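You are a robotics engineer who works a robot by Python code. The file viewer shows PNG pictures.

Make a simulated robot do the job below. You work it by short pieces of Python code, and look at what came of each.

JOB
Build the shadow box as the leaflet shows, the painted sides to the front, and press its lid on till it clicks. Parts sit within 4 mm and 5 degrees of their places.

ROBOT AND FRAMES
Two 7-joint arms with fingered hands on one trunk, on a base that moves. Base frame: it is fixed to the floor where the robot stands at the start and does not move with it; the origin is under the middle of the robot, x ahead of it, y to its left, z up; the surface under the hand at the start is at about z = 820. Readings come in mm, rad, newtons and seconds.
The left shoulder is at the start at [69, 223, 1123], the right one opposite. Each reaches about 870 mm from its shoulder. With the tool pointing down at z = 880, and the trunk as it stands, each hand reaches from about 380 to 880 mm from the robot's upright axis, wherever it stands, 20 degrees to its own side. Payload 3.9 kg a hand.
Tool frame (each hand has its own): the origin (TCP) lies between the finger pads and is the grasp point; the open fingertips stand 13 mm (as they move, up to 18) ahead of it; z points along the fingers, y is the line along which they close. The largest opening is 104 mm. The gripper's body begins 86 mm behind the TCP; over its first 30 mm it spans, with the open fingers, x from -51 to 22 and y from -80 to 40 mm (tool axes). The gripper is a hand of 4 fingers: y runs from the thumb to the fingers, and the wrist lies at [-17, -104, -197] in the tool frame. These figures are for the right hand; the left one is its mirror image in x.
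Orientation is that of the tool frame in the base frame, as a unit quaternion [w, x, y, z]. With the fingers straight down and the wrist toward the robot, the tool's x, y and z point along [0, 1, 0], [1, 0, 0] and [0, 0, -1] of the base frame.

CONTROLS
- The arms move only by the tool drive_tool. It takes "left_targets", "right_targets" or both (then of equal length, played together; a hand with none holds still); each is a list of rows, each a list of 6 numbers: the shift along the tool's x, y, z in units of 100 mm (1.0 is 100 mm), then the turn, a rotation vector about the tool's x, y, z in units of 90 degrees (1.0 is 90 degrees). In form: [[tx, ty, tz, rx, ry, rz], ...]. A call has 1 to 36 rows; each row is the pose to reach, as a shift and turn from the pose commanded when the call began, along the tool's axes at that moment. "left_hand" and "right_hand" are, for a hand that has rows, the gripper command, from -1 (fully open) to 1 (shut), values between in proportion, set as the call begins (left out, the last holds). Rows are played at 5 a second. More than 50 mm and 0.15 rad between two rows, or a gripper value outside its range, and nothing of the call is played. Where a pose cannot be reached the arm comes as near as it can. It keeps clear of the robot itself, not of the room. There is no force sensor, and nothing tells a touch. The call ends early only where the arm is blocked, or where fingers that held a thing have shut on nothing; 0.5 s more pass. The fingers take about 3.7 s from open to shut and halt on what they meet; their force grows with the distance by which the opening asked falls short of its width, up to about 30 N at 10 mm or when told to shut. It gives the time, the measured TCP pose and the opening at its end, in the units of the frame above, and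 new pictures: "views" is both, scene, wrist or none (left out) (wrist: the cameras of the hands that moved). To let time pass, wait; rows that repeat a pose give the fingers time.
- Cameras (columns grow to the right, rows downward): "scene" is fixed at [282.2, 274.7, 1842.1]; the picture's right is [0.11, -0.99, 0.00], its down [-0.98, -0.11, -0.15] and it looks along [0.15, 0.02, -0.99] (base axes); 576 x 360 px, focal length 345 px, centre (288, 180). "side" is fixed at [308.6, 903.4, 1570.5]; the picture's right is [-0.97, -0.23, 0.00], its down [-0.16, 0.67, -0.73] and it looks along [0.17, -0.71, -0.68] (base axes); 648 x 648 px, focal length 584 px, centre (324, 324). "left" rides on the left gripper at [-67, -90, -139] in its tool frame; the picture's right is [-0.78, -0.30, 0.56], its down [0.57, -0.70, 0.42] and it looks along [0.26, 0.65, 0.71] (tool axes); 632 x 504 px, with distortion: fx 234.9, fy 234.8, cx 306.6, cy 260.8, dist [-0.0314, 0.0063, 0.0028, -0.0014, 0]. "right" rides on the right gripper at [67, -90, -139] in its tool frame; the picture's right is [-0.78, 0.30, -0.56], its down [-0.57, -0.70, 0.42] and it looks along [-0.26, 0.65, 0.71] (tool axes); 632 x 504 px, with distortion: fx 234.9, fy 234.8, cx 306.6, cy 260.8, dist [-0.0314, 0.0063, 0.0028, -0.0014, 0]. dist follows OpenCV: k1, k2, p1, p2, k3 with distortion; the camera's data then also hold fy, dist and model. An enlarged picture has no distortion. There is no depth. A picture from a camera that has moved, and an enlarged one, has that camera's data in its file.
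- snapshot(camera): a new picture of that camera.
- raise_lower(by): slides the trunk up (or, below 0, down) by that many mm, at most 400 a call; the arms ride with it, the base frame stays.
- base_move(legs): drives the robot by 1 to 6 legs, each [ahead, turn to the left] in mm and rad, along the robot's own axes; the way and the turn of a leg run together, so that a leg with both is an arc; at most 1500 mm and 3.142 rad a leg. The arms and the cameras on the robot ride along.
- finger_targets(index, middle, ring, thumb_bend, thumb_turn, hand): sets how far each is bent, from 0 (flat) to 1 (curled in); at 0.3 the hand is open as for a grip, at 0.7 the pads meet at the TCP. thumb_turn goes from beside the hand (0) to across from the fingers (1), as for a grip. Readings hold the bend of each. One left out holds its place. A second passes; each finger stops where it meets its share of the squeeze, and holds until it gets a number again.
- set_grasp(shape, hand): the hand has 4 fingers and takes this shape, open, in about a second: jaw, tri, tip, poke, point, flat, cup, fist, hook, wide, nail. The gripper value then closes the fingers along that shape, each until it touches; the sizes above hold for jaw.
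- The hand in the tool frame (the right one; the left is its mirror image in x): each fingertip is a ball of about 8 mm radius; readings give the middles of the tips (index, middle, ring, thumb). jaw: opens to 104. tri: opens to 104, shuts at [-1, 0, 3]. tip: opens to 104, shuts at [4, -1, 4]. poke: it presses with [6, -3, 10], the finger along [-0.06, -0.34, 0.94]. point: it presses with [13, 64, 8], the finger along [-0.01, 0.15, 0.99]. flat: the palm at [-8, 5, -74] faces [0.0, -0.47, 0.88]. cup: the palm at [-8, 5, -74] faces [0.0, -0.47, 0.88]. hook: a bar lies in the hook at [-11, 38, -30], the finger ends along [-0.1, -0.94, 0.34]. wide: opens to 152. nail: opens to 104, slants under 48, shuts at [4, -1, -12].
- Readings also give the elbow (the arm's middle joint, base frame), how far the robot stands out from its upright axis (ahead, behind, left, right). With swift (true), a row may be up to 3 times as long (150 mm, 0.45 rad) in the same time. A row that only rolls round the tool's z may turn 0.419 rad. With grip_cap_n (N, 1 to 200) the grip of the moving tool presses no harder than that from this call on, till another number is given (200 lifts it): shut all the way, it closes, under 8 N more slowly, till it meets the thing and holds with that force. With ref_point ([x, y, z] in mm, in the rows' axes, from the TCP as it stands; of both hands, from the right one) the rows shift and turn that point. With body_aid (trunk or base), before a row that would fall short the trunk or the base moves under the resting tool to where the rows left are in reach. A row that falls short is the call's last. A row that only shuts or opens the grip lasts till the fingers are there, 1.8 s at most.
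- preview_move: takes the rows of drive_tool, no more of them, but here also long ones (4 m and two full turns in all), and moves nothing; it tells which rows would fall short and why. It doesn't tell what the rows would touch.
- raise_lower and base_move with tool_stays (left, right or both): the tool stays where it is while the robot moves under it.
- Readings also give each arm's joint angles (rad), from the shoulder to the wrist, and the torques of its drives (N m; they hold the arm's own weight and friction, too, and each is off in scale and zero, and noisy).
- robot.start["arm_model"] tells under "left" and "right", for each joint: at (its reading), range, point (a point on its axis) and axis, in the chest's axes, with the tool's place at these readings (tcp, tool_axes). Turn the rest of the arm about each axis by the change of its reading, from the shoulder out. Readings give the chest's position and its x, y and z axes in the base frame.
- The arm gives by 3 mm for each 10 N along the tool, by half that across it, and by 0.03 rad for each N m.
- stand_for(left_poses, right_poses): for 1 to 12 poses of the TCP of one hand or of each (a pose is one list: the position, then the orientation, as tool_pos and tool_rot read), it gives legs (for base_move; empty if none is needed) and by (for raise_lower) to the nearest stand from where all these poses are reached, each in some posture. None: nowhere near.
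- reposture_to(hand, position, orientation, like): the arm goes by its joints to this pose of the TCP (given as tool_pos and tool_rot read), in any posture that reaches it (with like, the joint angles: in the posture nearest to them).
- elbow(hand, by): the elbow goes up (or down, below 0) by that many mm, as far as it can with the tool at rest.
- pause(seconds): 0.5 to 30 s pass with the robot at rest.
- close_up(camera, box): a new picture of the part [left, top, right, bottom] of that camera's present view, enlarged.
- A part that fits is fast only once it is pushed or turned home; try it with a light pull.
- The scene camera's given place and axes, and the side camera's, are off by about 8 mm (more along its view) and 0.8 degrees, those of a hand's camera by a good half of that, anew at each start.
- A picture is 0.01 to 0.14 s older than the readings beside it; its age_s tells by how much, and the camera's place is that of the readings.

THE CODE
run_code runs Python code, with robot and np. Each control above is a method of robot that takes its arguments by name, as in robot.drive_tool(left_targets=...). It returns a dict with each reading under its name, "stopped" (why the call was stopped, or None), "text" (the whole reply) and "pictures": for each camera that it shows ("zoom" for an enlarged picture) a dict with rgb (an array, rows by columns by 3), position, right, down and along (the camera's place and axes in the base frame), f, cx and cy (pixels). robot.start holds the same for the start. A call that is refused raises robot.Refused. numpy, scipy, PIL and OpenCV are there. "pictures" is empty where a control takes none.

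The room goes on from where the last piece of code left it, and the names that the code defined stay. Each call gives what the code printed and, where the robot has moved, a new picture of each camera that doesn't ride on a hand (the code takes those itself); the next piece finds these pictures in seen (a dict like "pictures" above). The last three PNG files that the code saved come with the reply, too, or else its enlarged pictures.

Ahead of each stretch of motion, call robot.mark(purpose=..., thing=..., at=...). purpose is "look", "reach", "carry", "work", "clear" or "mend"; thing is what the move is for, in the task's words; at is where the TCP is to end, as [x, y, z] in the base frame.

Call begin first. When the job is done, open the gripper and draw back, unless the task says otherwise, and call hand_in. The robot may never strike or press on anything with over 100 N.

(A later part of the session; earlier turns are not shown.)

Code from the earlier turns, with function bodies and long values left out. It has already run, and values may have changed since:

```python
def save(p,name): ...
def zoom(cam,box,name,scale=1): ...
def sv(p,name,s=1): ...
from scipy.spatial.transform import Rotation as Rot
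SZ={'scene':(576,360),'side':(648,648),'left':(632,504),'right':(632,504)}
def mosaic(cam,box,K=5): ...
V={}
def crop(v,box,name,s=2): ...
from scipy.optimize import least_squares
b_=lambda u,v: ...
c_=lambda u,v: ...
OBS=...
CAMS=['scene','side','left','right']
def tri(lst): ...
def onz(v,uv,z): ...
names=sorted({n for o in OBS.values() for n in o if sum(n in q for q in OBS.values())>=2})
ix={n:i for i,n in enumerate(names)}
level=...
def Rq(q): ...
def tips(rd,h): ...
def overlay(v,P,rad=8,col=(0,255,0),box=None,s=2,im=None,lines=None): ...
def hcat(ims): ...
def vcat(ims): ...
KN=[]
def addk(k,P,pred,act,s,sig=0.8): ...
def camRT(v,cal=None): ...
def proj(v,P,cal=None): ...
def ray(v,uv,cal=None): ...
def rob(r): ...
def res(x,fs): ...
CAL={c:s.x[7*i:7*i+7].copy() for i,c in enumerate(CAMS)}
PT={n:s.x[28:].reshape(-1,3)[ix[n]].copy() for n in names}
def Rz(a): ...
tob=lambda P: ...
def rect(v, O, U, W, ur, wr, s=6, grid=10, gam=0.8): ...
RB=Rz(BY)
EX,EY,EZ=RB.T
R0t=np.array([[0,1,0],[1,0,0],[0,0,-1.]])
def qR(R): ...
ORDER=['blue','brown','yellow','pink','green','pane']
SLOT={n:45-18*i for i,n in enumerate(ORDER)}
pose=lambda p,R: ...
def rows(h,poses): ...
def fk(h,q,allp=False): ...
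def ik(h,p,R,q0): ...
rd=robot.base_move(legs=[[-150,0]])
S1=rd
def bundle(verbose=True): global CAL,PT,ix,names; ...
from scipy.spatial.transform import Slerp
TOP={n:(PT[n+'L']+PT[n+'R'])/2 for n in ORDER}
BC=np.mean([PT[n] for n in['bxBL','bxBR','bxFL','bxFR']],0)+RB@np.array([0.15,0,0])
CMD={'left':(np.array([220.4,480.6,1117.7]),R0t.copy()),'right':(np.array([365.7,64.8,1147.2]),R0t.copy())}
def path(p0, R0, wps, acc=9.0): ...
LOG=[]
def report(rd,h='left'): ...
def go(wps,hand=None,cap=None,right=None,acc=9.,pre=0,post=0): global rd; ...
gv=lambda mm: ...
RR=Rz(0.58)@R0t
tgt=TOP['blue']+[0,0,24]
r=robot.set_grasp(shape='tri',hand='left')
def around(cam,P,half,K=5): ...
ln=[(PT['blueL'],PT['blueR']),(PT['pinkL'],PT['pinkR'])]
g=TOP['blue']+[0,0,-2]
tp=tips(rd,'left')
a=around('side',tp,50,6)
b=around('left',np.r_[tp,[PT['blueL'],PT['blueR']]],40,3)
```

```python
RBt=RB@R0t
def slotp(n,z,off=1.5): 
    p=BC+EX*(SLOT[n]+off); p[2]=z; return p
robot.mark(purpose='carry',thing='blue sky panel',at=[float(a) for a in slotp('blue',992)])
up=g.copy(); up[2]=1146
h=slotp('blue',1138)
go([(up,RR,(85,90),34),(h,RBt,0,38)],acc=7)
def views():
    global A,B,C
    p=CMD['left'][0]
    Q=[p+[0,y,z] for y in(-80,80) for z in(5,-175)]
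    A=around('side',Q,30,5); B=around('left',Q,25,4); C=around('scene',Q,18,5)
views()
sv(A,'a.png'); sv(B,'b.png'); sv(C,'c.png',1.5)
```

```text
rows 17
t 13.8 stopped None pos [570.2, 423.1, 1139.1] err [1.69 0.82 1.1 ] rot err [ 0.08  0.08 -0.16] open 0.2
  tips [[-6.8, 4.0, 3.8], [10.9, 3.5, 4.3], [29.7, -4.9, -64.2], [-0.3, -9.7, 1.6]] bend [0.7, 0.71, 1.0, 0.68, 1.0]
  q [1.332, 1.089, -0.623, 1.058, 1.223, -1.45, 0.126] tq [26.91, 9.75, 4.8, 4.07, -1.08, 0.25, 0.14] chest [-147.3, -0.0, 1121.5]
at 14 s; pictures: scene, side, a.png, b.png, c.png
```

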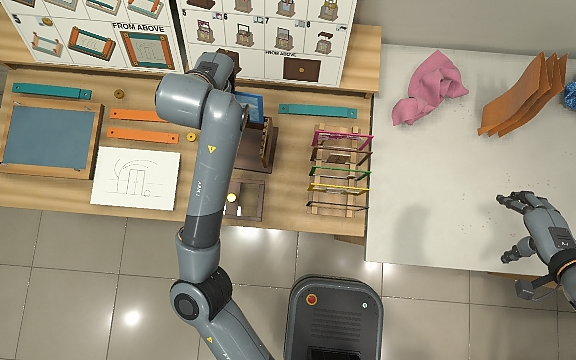

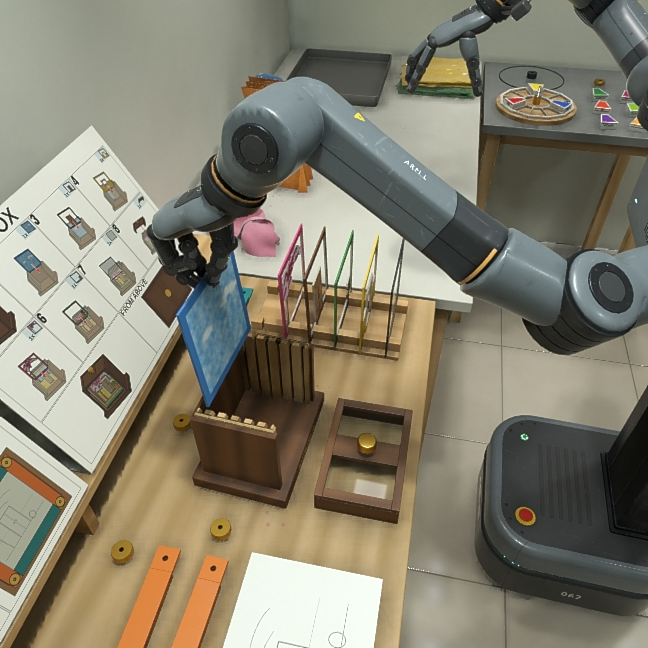

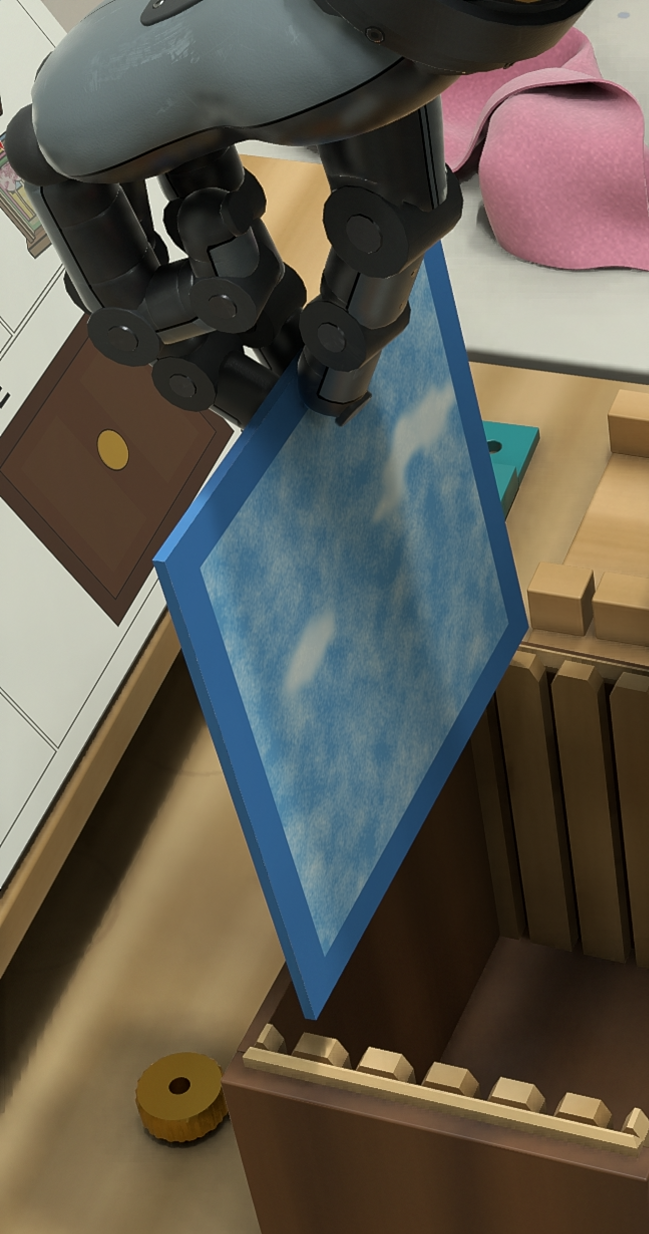

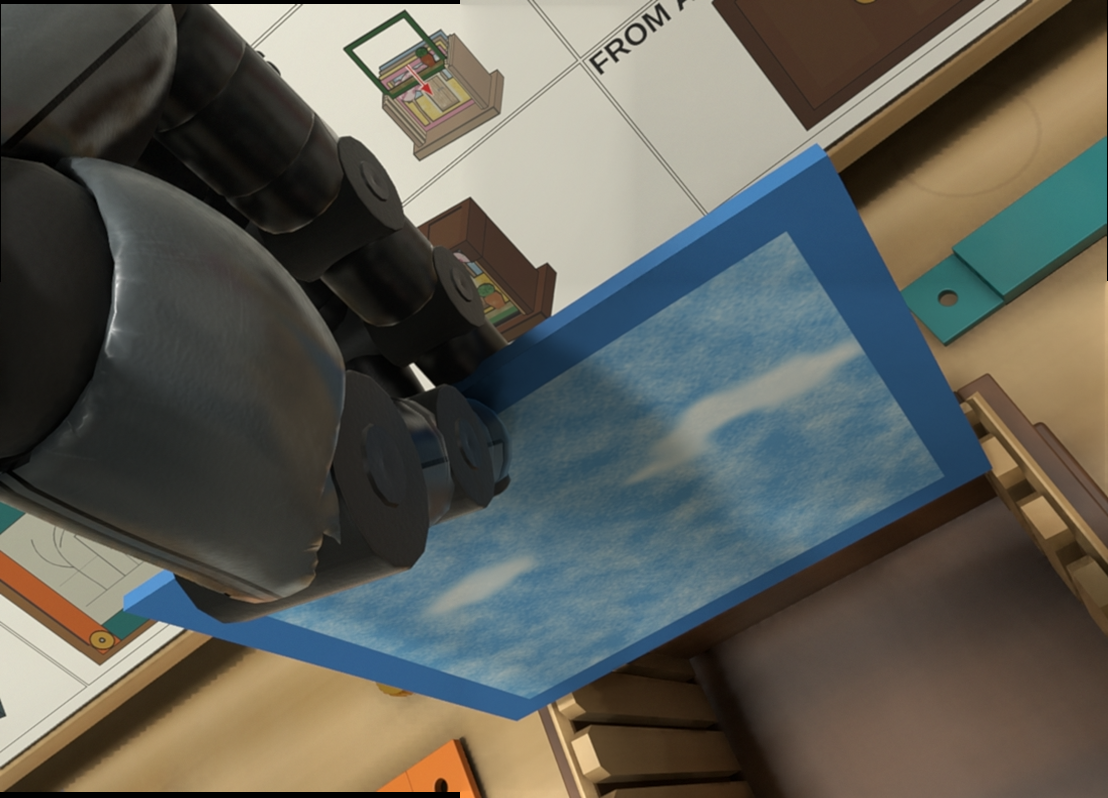

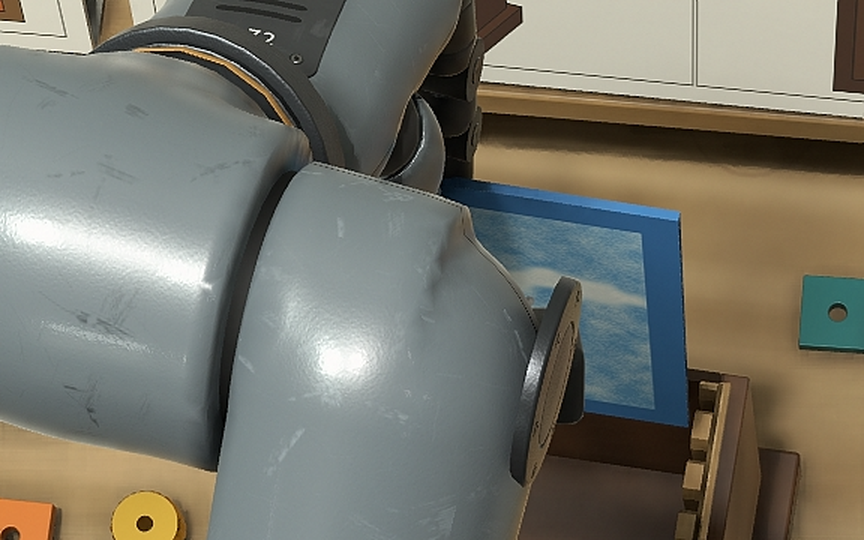

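```python
PW,PH,PTH=149.7,150.0,3.0
def pc(n): return np.array([(-1 if n[2]=='f' else 1)*PTH/2,(1 if n[1]=='L' else -1)*PW/2,0 if n[0]=='T' else -PH])
def fitpanel(obs,fixed,p0=None,model=pc):
    # obs: [(view,{corner:uv})]; fixed: {name:uv} in B
    p0=CMD['left'][0] if p0 is None else p0
    def f(x):
        B['adj']=x[6:].copy(); R=RB@Rot.from_rotvec(x[3:6]).as_matrix(); r=[x[6:]/np.array([1,1,1,.003,.003,.003])]
        for v,o in obs:
            for n,uv in o.items(): r.append(proj(v,x[:3]+R@model(n))-np.array(uv))
        for n,uv in fixed.items(): r.append(proj(B,PT[n])-np.array(uv))
        return np.concatenate(r)
    s=least_squares(f,np.r_[p0,np.zeros(9)],x_scale='jac',loss='soft_l1'); f(s.x)
    print('res',s.fun[6:],'adj',s.x[6:9],np.degrees(s.x[9:]))
    p,R=s.x[:3],RB@Rot.from_rotvec(s.x[3:6]).as_matrix()
    print('rot in box frame',np.degrees(s.x[3:6]),'origin',tob(p))
    if model is pc: print('bottom L',tob(p+R@[0,PW/2,-PH]),'bottom R',tob(p+R@[0,-PW/2,-PH]))
    print('origin in tool',(p-CMD['left'][0])@CMD['left'][1],'rot vs tool',np.degrees(Rot.from_matrix((CMD['left'][1]@R0t).T@R).as_rotvec()))
    return p,R
sc=lambda d,s:{k:np.array(v)/s for k,v in d.items()}
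pp,pR=fitpanel([(A,dict(TLb=(153,560),TLf=(168,563),BLf=(317,1020),BLb=(305,1018),BRf=(528,629))),(B,dict(TRf=(828,155),TRb=(817,143),BRf=(991,467),BLf=(517,720),TLf=(123,611))),(C,sc(dict(TRf=(682,221),TRb=(680,212),BRf=(688,427)),1.5))],dict(tealL=(948,298),bxBR=(988,374),lfBL=(807,130),or1=(441,787)))
```

```text
res [ 2.08 -0.18 -0.49 -1.69 -0.69  0.54  0.38  0.78  0.55 -0.1  -0.32  0.17 -0.24  0.01  0.64  0.09 -0.32 -0.58  0.51  0.17 -1.55 -0.08  0.9  -0.48
  0.2  -0.64 -0.72 -1.6   0.62  0.44  0.47 -0.06 -0.86  0.68] adj [-1.76  0.9  -0.74] [-0.01  0.07  0.03]
rot in box frame [1.7  5.41 0.22] origin [ 45.9    0.58 173.73]
bottom L [31.56 79.8  26.69] bottom R [ 31.93 -69.83  22.23]
origin in tool [ 0.58 -0.6  -1.79] rot vs tool [1.7  5.41 0.22]
at 14 s; pictures: none, as the robot has not moved
```

```python
def toolfor(pp,pR,tp_,tR=None,ref=None):
    p,R=ref or CMD['left']; tR=RB if tR is None else tR
    D=tR@pR.T; return tp_+D@(p-pp),D@R
p,R=toolfor(pp,pR,BC+RB@[45,0,160.])
go([(p,R,0,4)],acc=4)
views()
def box_lines(p,R):
    c=lambda n:p+R@pc(n)
    return [(c(a),c(b)) for a,b in[('TLf','TRf'),('TRf','BRf'),('BRf','BLf'),('BLf','TLf'),('TLb','BLb'),('TLb','TRb')]]
sv(A,'a.png'); sv(B,'b.png'); sv(C,'c.png',1.5)
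```

```text
rows 5
t 15.4 stopped None pos [567.9, 421.5, 1124.1] err [ 0.15 -0.18 -0.26] rot err [-0.14  0.04  0.13] open 0.2
  tips [[-6.8, 4.0, 3.8], [11.1, 3.2, 2.9], [30.2, -4.1, -64.6], [-0.3, -9.7, 1.6]] bend [0.7, 0.71, 1.0, 0.68, 1.0]
  q [1.173, 1.166, -0.543, 1.236, 1.244, -1.335, 0.202] tq [26.05, 12.93, 5.66, 3.85, -1.1, 0.28, 0.14] chest [-147.5, 0.2, 1121.5]
at 15 s; pictures: scene, side, a.png, b.png, c.png
```

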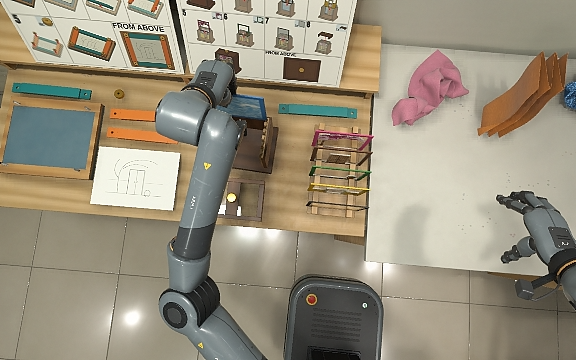

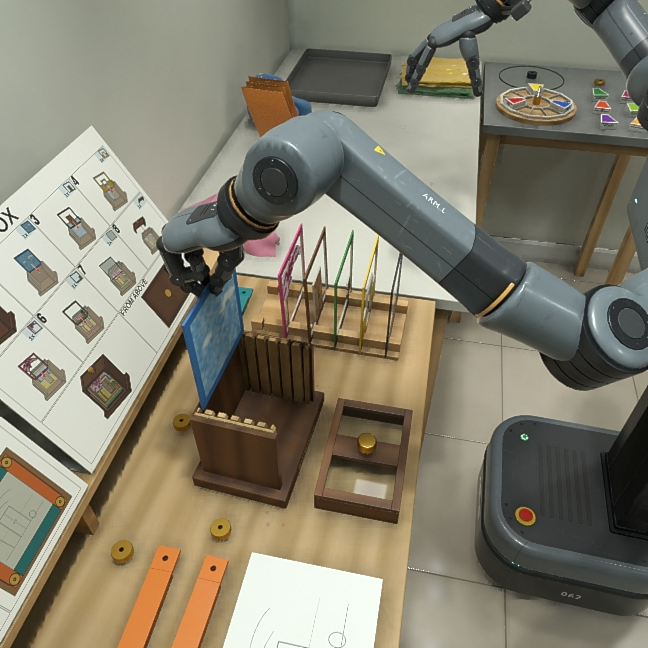

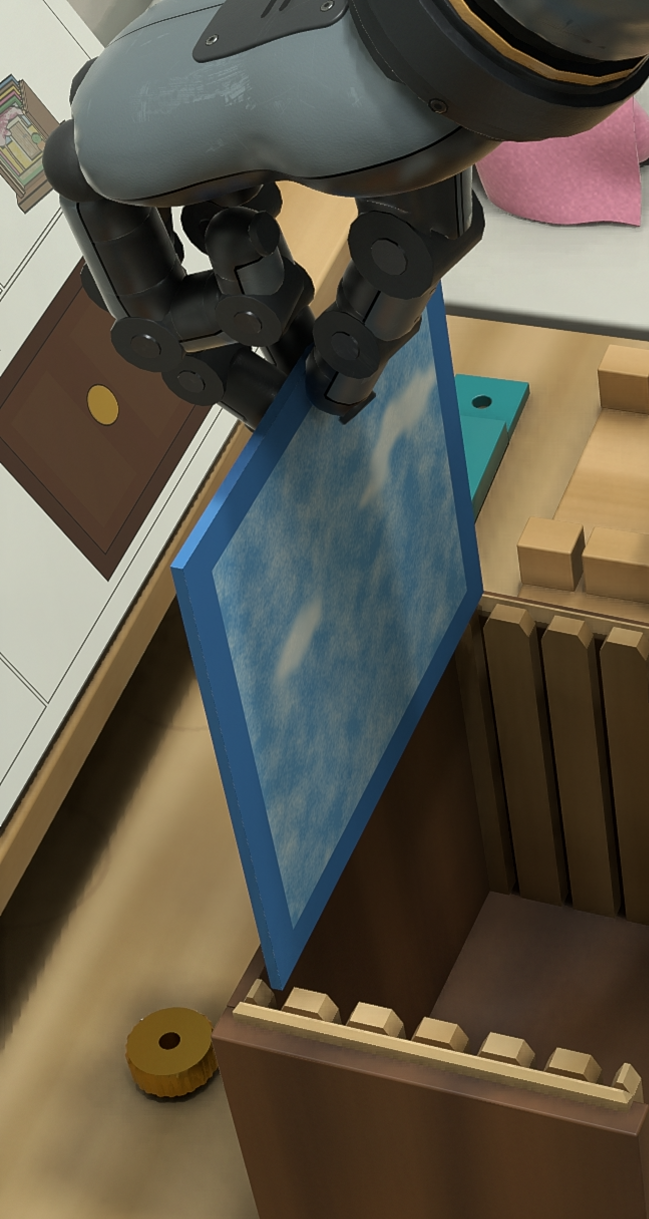

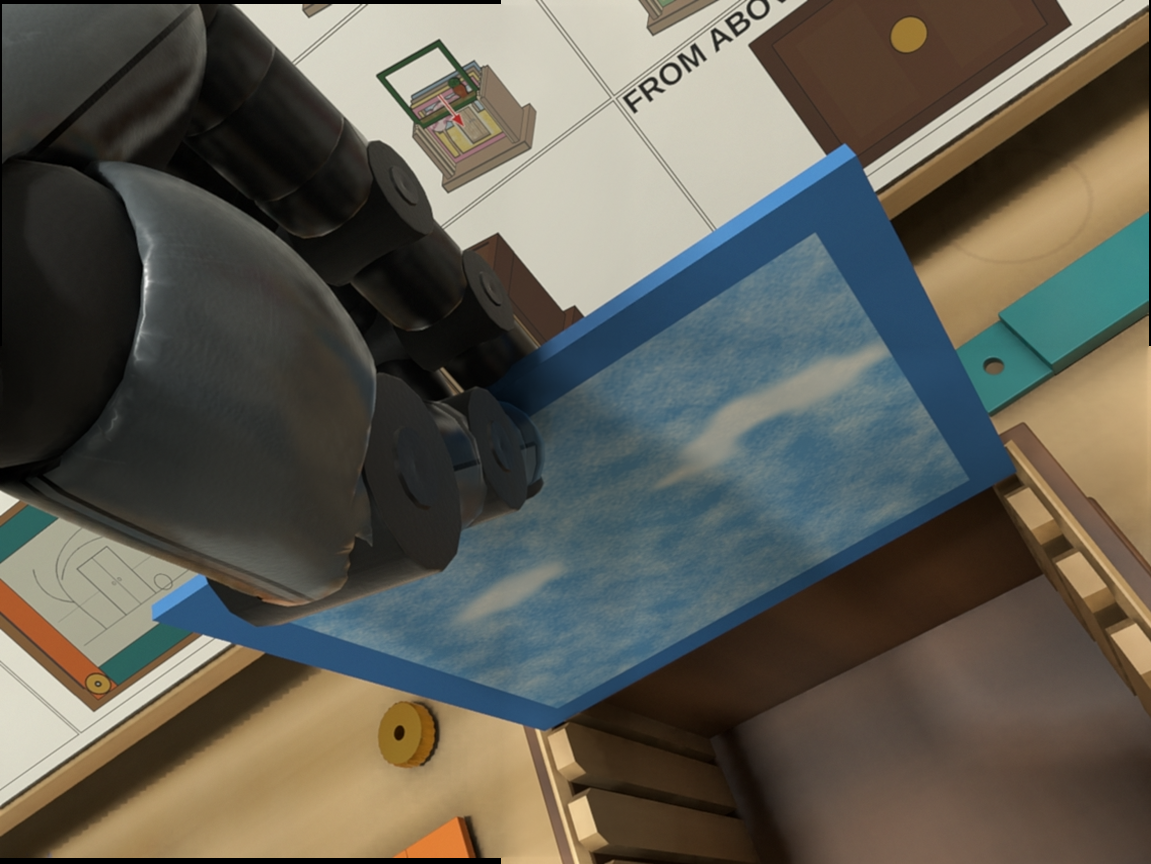

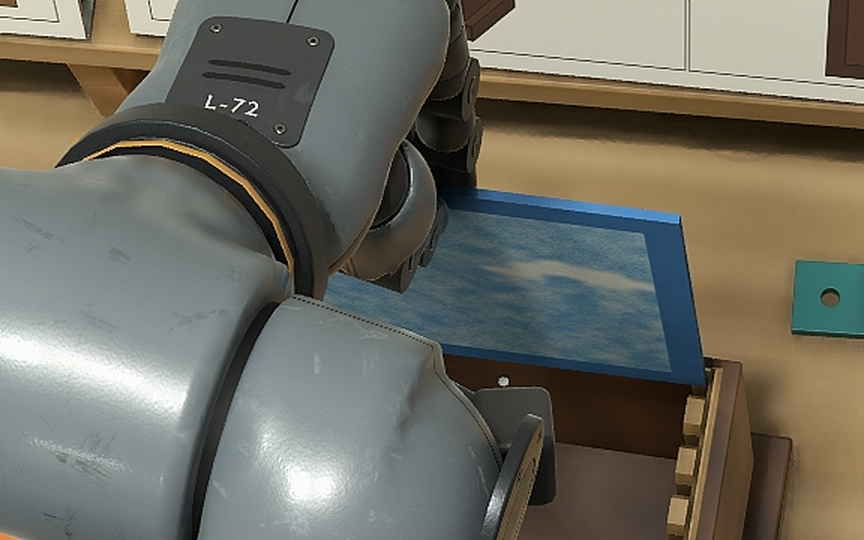

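```python
pp,pR=fitpanel([(A,dict(TLb=(171,567),TLf=(185,570),BLf=(282,990),BLb=(270,988),BRf=(484,594))),(B,dict(TRf=(857,157),TRb=(845,144),BRf=(1017,473),BLf=(546,731),TLf=(153,619))),(C,sc(dict(TRf=(682,224),TRb=(680,215),BRf=(707,387)),1.5))],dict(tealL=(993,366),bxBR=(1022,422),lfC=(908,35),nutA=(399,733)))
def okslot(n,pp,pR,tol=1.5):
    e=[tob(pp+pR@[0,s*PW/2,-PH])[:2]-[SLOT[n],s*PW/2] for s in(1,-1)]
    return np.abs(e).max()<tol
GRIP=((pp-CMD['left'][0])@CMD['left'][1],CMD['left'][1].T@pR)
if okslot('blue',pp,pR):
    p1,R1=toolfor(pp,pR,BC+RB@[45,0,140.]); p2=p1.copy(); p2[2]+=29.0-140
    go([(p1,R1,0,6),(p2,R1,0,18)],acc=5)
    views(); sv(A,'a.png'); sv(B,'b.png')
```

```text
res [   0.5     0.17   -0.94   -0.46   -0.11    0.69    1.      0.35    0.74    0.12   -0.59   -0.48    0.37    0.7     0.23   -0.76   -0.99   -0.68
   -0.15    0.24   -0.04    0.44    2.28   -0.15    0.44   -0.38   -0.31    0.87    2.13    3.79   -1.53   -0.08  362.06 -236.49] adj [-0.51  1.1   0.57] [-0.09 -0.04 -0.05]
rot in box frame [ 0.06 -0.07  0.9 ] origin [ 44.75  -1.42 158.73]
bottom L [43.76 73.58  8.81] bottom R [ 46.1  -76.1    8.65]
origin in tool [-0.8  -0.97 -0.51] rot vs tool [1.8  5.33 1.11]
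rows 13
t 18.6 stopped None pos [569.1, 423.4, 993.9] err [ 1.03  0.33 -0.72] rot err [-0.12  0.02  0.05] open 0.2
  tips [[-6.8, 2.9, 3.4], [11.1, 3.2, 2.9], [30.2, -4.1, -64.6], [-0.3, -9.7, 1.6]] bend [0.7, 0.71, 1.0, 0.68, 1.0]
  q [0.881, 1.171, -0.541, 1.368, 1.208, -1.1, 0.237] tq [23.84, 15.96, 7.13, 3.73, -1.29, 0.26, 0.13] chest [-148.0, -0.0, 1124.0]
at 19 s; pictures: scene, side, a.png, b.png
```

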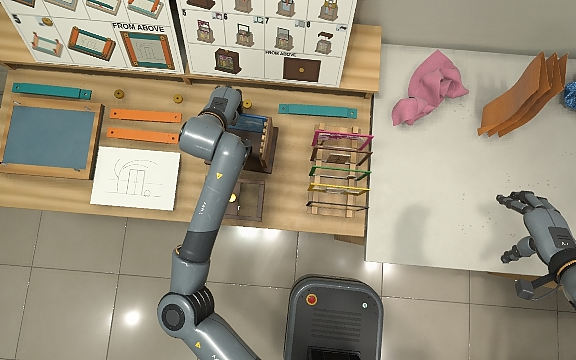

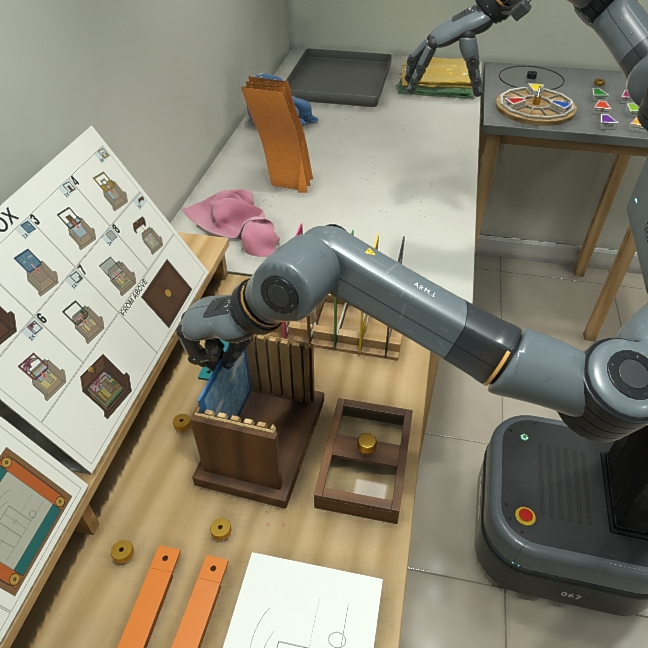

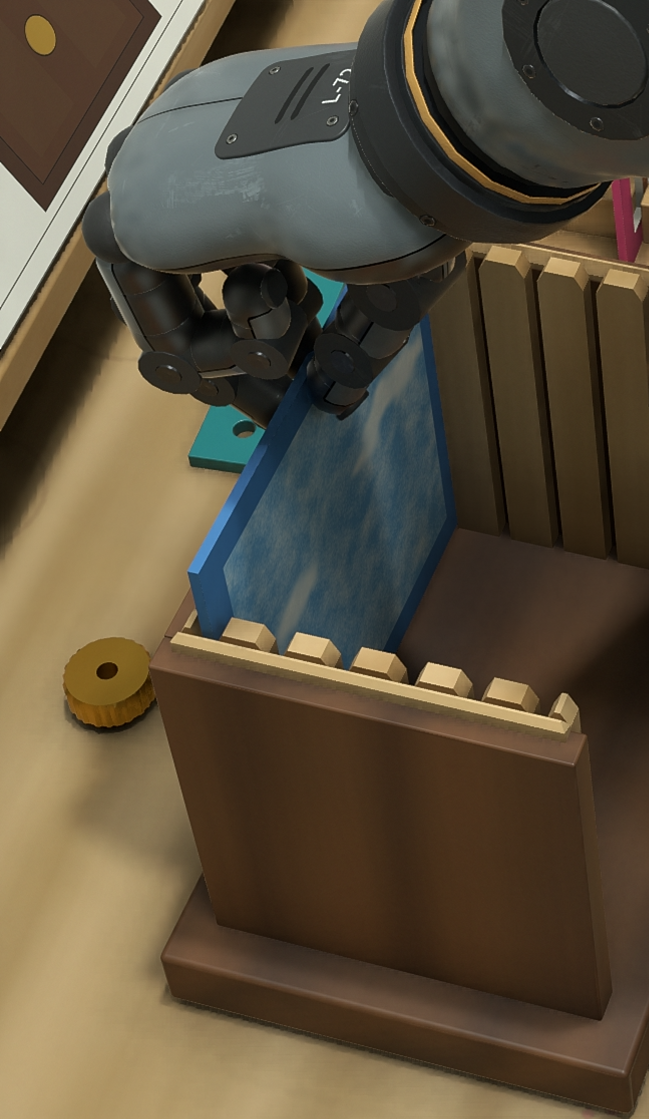

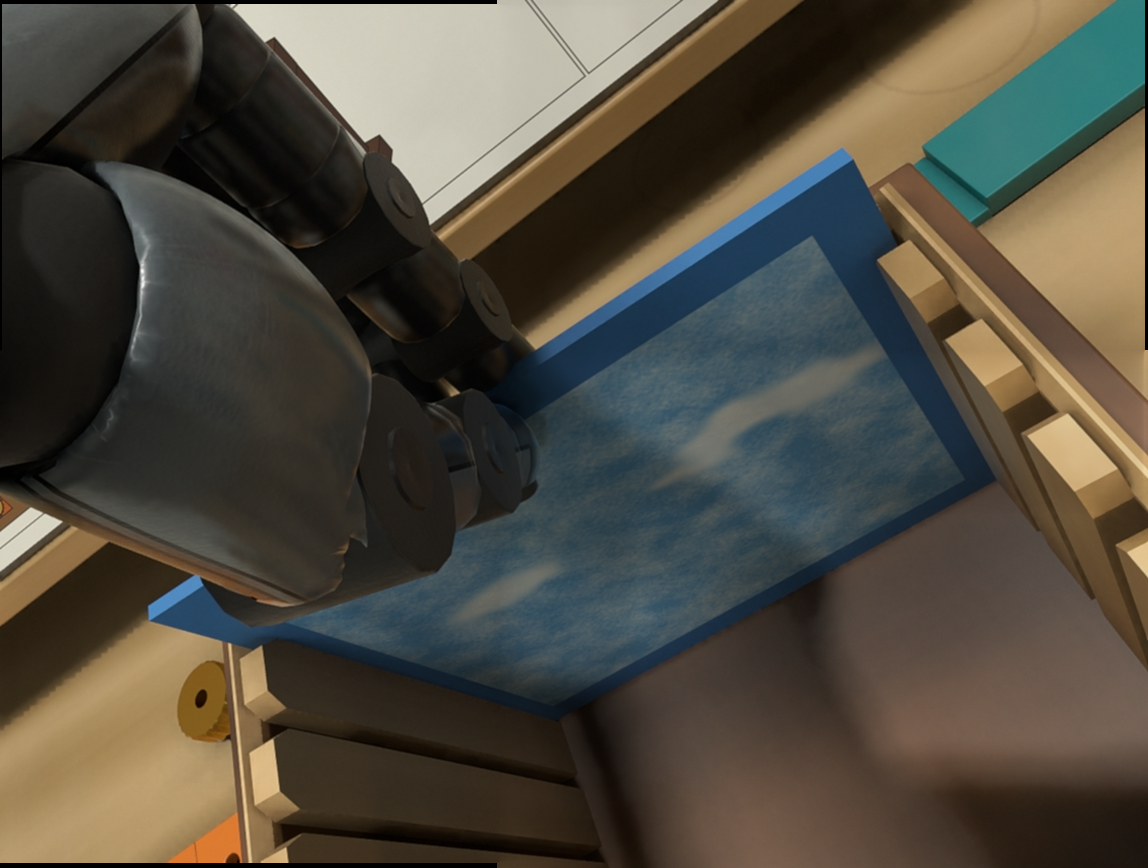

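```python
def Ry(a): return Rot.from_euler('y',a,degrees=True).as_matrix()
GR=Rot.from_rotvec(np.radians([0,5.3,0.5])).as_matrix()   # panel vs. upright tool
LEAN={n:np.degrees((PT[n+'L'][0]-PT[n+'LB'][0]-1.5)/150) for n in ORDER}; print(LEAN)
OPEN=16
NM=dict(blue='blue sky panel',brown='brown door panel',yellow='yellow wall panel',pink='pink tree panel',green='green pot panel',pane='clear front pane')
def pickpose(n):
    return TOP[n]+[0.5,0,-2],Rz(0.58)@Ry(LEAN[n])@GR.T@R0t
def release_and_reach(prev,n):
    p,R=CMD['left']
    robot.mark(purpose='clear',thing=NM[prev],at=[float(a) for a in p])
    go([],hand=gv(OPEN),pre=1)
    g,Rg=pickpose(n)
    robot.mark(purpose='reach',thing=NM[n],at=[float(a) for a in g])
    a=p.copy(); a[2]=1055; b=g.copy(); b[2]=1050
    go([(a,R,(min(40,1055-p[2]-12),70),30),(b,Rg,(70,42),40),(g,Rg,0,16)],acc=8)
def grip_and_carry(n,z=1131):
    g,Rg=CMD['left']
    go([],hand=1,cap=20,pre=1)
    robot.mark(purpose='carry',thing=NM[n],at=[float(a) for a in slotp(n,1005,0.8)])
    up=g+np.array([np.tan(np.radians(LEAN[n])),0,1])*(1146-g[2])
    go([(up,Rg,(85,90),34),(slotp(n,z,0.8),RB@GR.T@R0t,0,38)],acc=7)
    views(); sv(A,'a.png'); sv(B,'b.png'); sv(C,'c.png',1.5)
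def checkgrip(n):
    tp=tips(rd,'left'); ln=[(PT[k+'L'],PT[k+'R']) for k in ORDER[ORDER.index(n):]]
    a=around('side',tp,50,6); b=around('left',np.r_[tp,[PT[n+'L'],PT[n+'R']]],40,3)
    sv(overlay(a,tp,box=(0,0)+a['rgb'].shape[1::-1],s=1.3,lines=ln),'a.png'); sv(overlay(b,tp,box=(0,0)+b['rgb'].shape[1::-1],s=1.1,lines=ln[:1]),'b.png')
release_and_reach('blue','brown'); checkgrip('brown')
```

```text
{'blue': np.float64(-0.2152843514670066), 'brown': np.float64(1.9843677952350025), 'yellow': np.float64(0.024354945056452908), 'pink': np.float64(1.070423393182167), 'green': np.float64(-0.04541845797561997), 'pane': np.float64(-0.1005895279971563)}
rows 1
t 20.0 stopped None pos [569.9, 423.7, 995.0] err [1.83 0.63 0.38] rot err [-0.13  0.03  0.13] open 19.2
  tips [[-8.6, 15.8, 3.7], [10.8, 14.9, 3.5], [30.3, -6.5, -54.7], [-0.1, -18.3, 1.2]] bend [0.64, 0.64, 0.96, 0.62, 1.0]
  q [0.881, 1.171, -0.541, 1.368, 1.21, -1.1, 0.236] tq [24.06, 15.1, 6.71, 3.59, -1.13, 0.38, 0.19] chest [-148.2, -0.0, 1124.0]
rows 16
t 23.6 stopped None pos [508.7, 143.3, 978.5] err [ 0.93 -0.3   0.46] rot err [0.23 0.15 0.01] open 18.5
  tips [[-8.6, 15.8, 3.7], [10.8, 14.9, 3.5], [29.5, -6.3, -54.5], [0.1, -17.2, 3.1]] bend [0.64, 0.64, 0.95, 0.63, 1.0]
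  q [1.002, 0.925, -0.819, 1.866, 0.778, -1.419, 1.014] tq [22.84, 7.78, 6.86, 3.66, -1.79, 0.05, 0.13] chest [-148.1, -0.3, 1123.5]
at 24 s; pictures: scene, side, a.png, b.png
```

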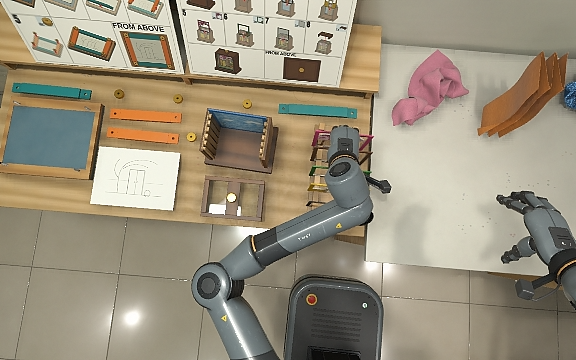

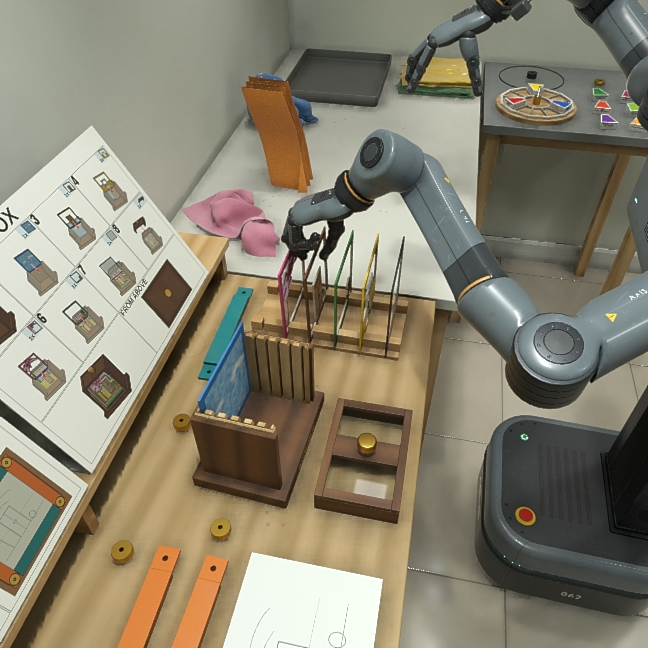

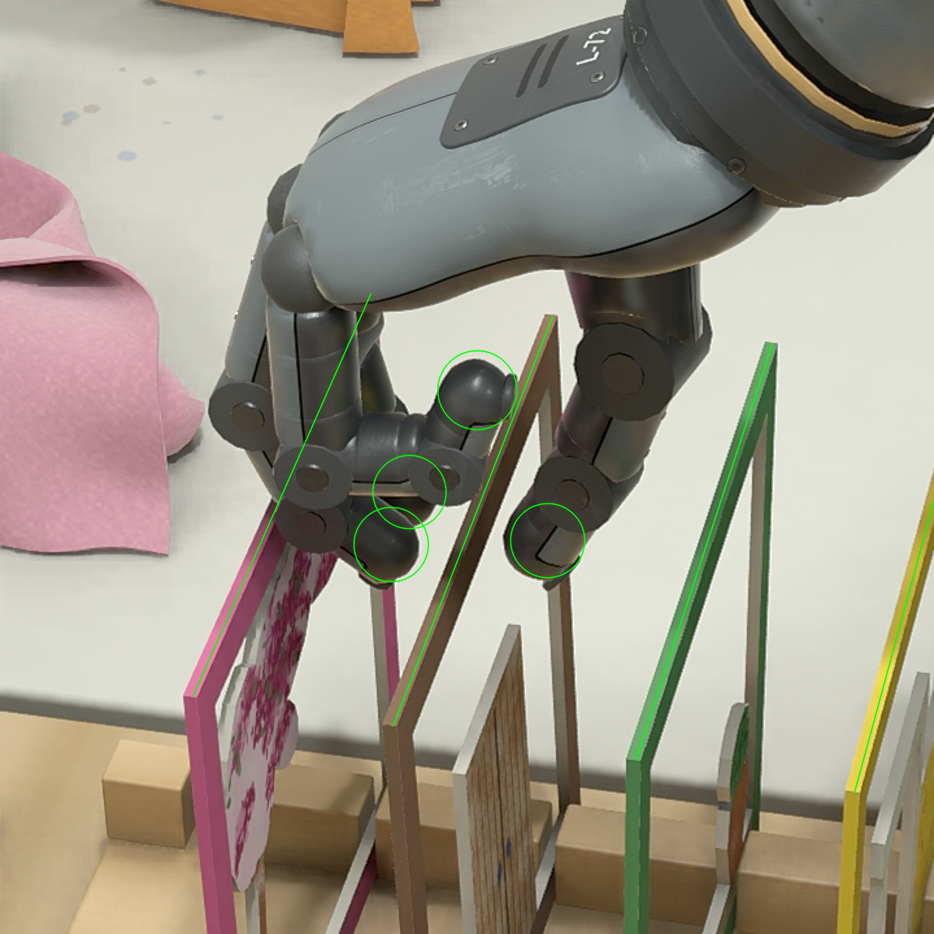

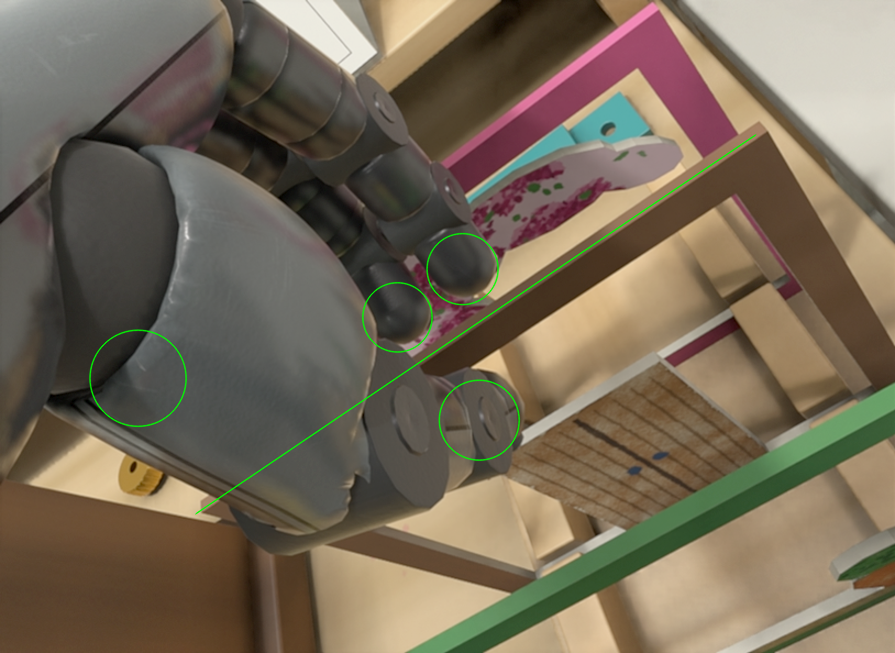

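```python
grip_and_carry('brown',1133)
```

```text
rows 1
t 25.3 stopped None pos [508.6, 143.2, 978.3] err [ 0.83 -0.4   0.26] rot err [0.23 0.15 0.01] open 0.0
  tips [[-6.7, 6.7, 3.2], [11.0, 6.4, 3.7], [30.1, -6.3, -58.6], [0.1, -7.1, 1.5]] bend [0.7, 0.7, 0.98, 0.7, 1.0]
  q [1.002, 0.925, -0.82, 1.866, 0.778, -1.419, 1.014] tq [23.43, 7.68, 7.26, 3.17, -1.69, 0.02, 0.1] chest [-148.3, -0.2, 1123.5]
rows 17
t 29.3 stopped None pos [552.6, 423.9, 1132.9] err [ 2.78  0.88 -0.1 ] rot err [ 0.11  0.11 -0.15] open 0.0
  tips [[-8.0, 7.1, 3.8], [11.5, 5.9, 3.3], [30.1, -4.0, -63.9], [0.1, -7.1, 1.5]] bend [0.7, 0.71, 1.0, 0.7, 1.0]
  q [1.136, 1.206, -0.506, 1.321, 1.236, -1.372, 0.215] tq [24.72, 11.75, 6.25, 3.28, -0.99, 0.38, 0.1] chest [-147.8, -0.3, 1122.7]
at 29 s; pictures: scene, side, a.png, b.png, c.png
```

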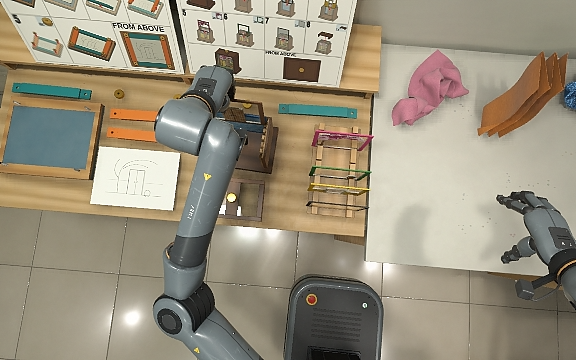

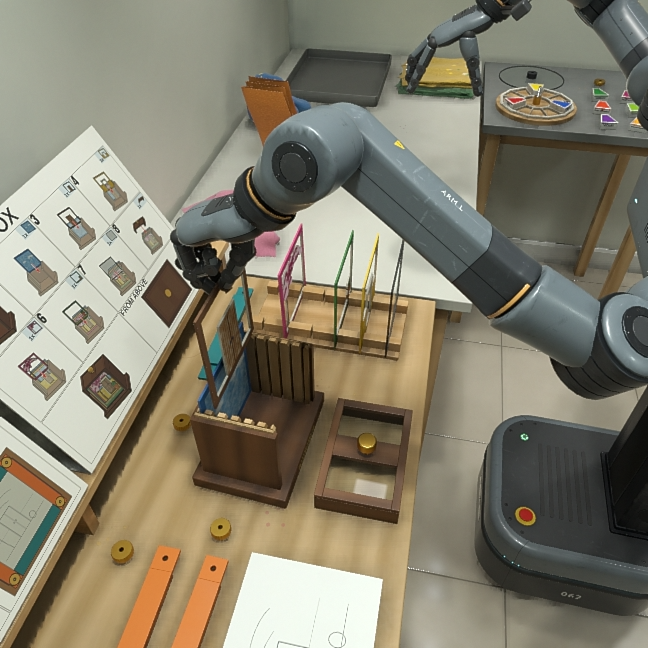

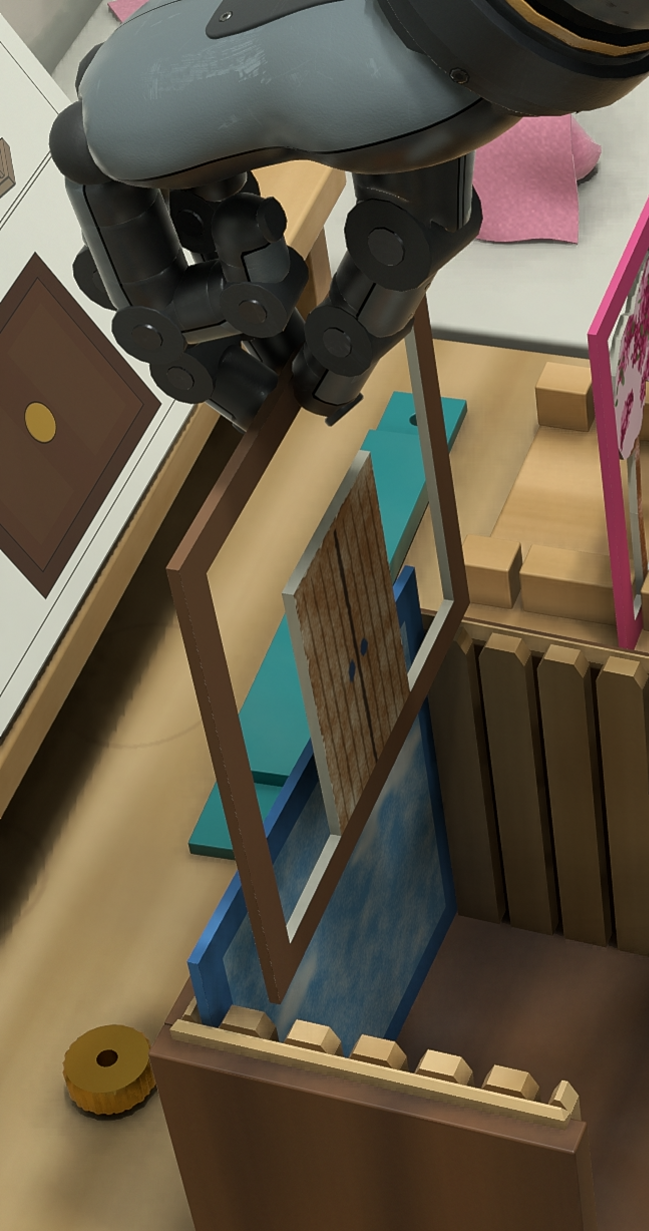

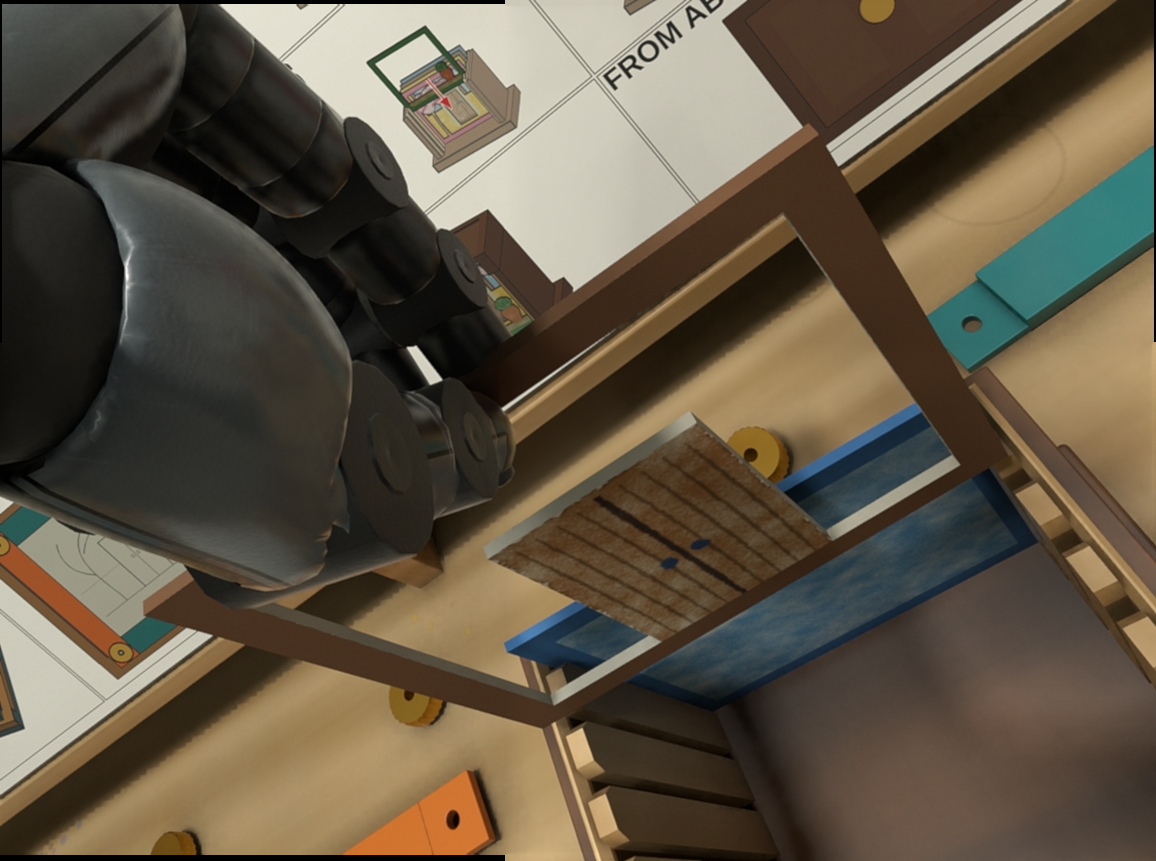

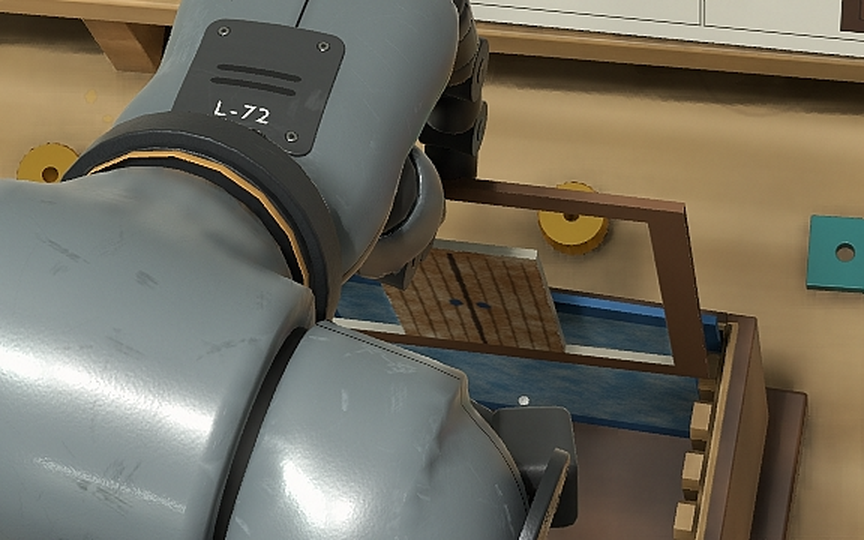

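```python
pp,pR=fitpanel([(A,dict(TLb=(166,568),TLf=(181,571),BLf=(280,1004),BLb=(268,1001),BRf=(469,609))),(B,dict(TRf=(819,135),TRb=(807,123),BRf=(1006,457),BLf=(543,729),TLf=(144,616))),(C,sc(dict(TRf=(686,212),TRb=(684,202),BRf=(710,378)),1.5))],dict(tealL=(972,324),bxBR=(987,366),nutA=(750,455),or1=(453,819),nutC=(409,695)))
print('blue TLf',tob(tri([(A,(200,966)),(B,(505,650))])))
```

```text
res [ 0.8  -0.09 -1.34 -1.06 -0.6   2.1   0.25  3.03  0.31 -2.68 -0.67 -0.45  0.46  0.63  0.49 -1.49 -0.18  0.11  0.23  0.17 -0.46  0.2   1.75  0.2
 -1.44  0.09 -0.33 -0.52 -0.13  2.9   0.62 -0.27 -0.65  1.26 -0.12 -0.97] adj [-0.78  0.51 -0.18] [ 0.08 -0.05  0.12]
rot in box frame [0.62 1.06 1.92] origin [ 30.22  -0.69 167.78]
bottom L [24.92 75.68 18.64] bottom R [ 29.94 -73.93  16.98]
origin in tool [-0.67  2.49 -0.62] rot vs tool [0.7  6.36 2.39]
blue TLf [44.5  75.11 27.49]
at 29 s; pictures: none, as the robot has not moved
```

```python
def tomouth(n):
    global EXP
    EXP=(BC+RB@[SLOT[n],0,157.],RB)
    p,R=toolfor(pp,pR,EXP[0])
    go([(p,R,0,5)],acc=4)
    views(); sv(A,'a.png'); sv(B,'b.png'); sv(C,'c.png',1.5)
tomouth('brown')
```

```text
rows 4
t 30.6 stopped None pos [548.8, 424.1, 1121.3] err [ 2.12  0.2  -0.87] rot err [ 0.03  0.18 -0.12] open 0.0
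  tips [[-8.0, 7.1, 3.8], [11.5, 5.9, 3.3], [30.1, -4.0, -63.9], [0.1, -7.1, 1.5]] bend [0.7, 0.71, 1.0, 0.7, 1.0]
  q [1.073, 1.229, -0.471, 1.365, 1.267, -1.335, 0.197] tq [24.16, 13.05, 6.19, 3.04, -1.06, 0.32, 0.12] chest [-147.8, -0.1, 1122.7]
at 31 s; pictures: scene, side, a.png, b.png, c.png
```

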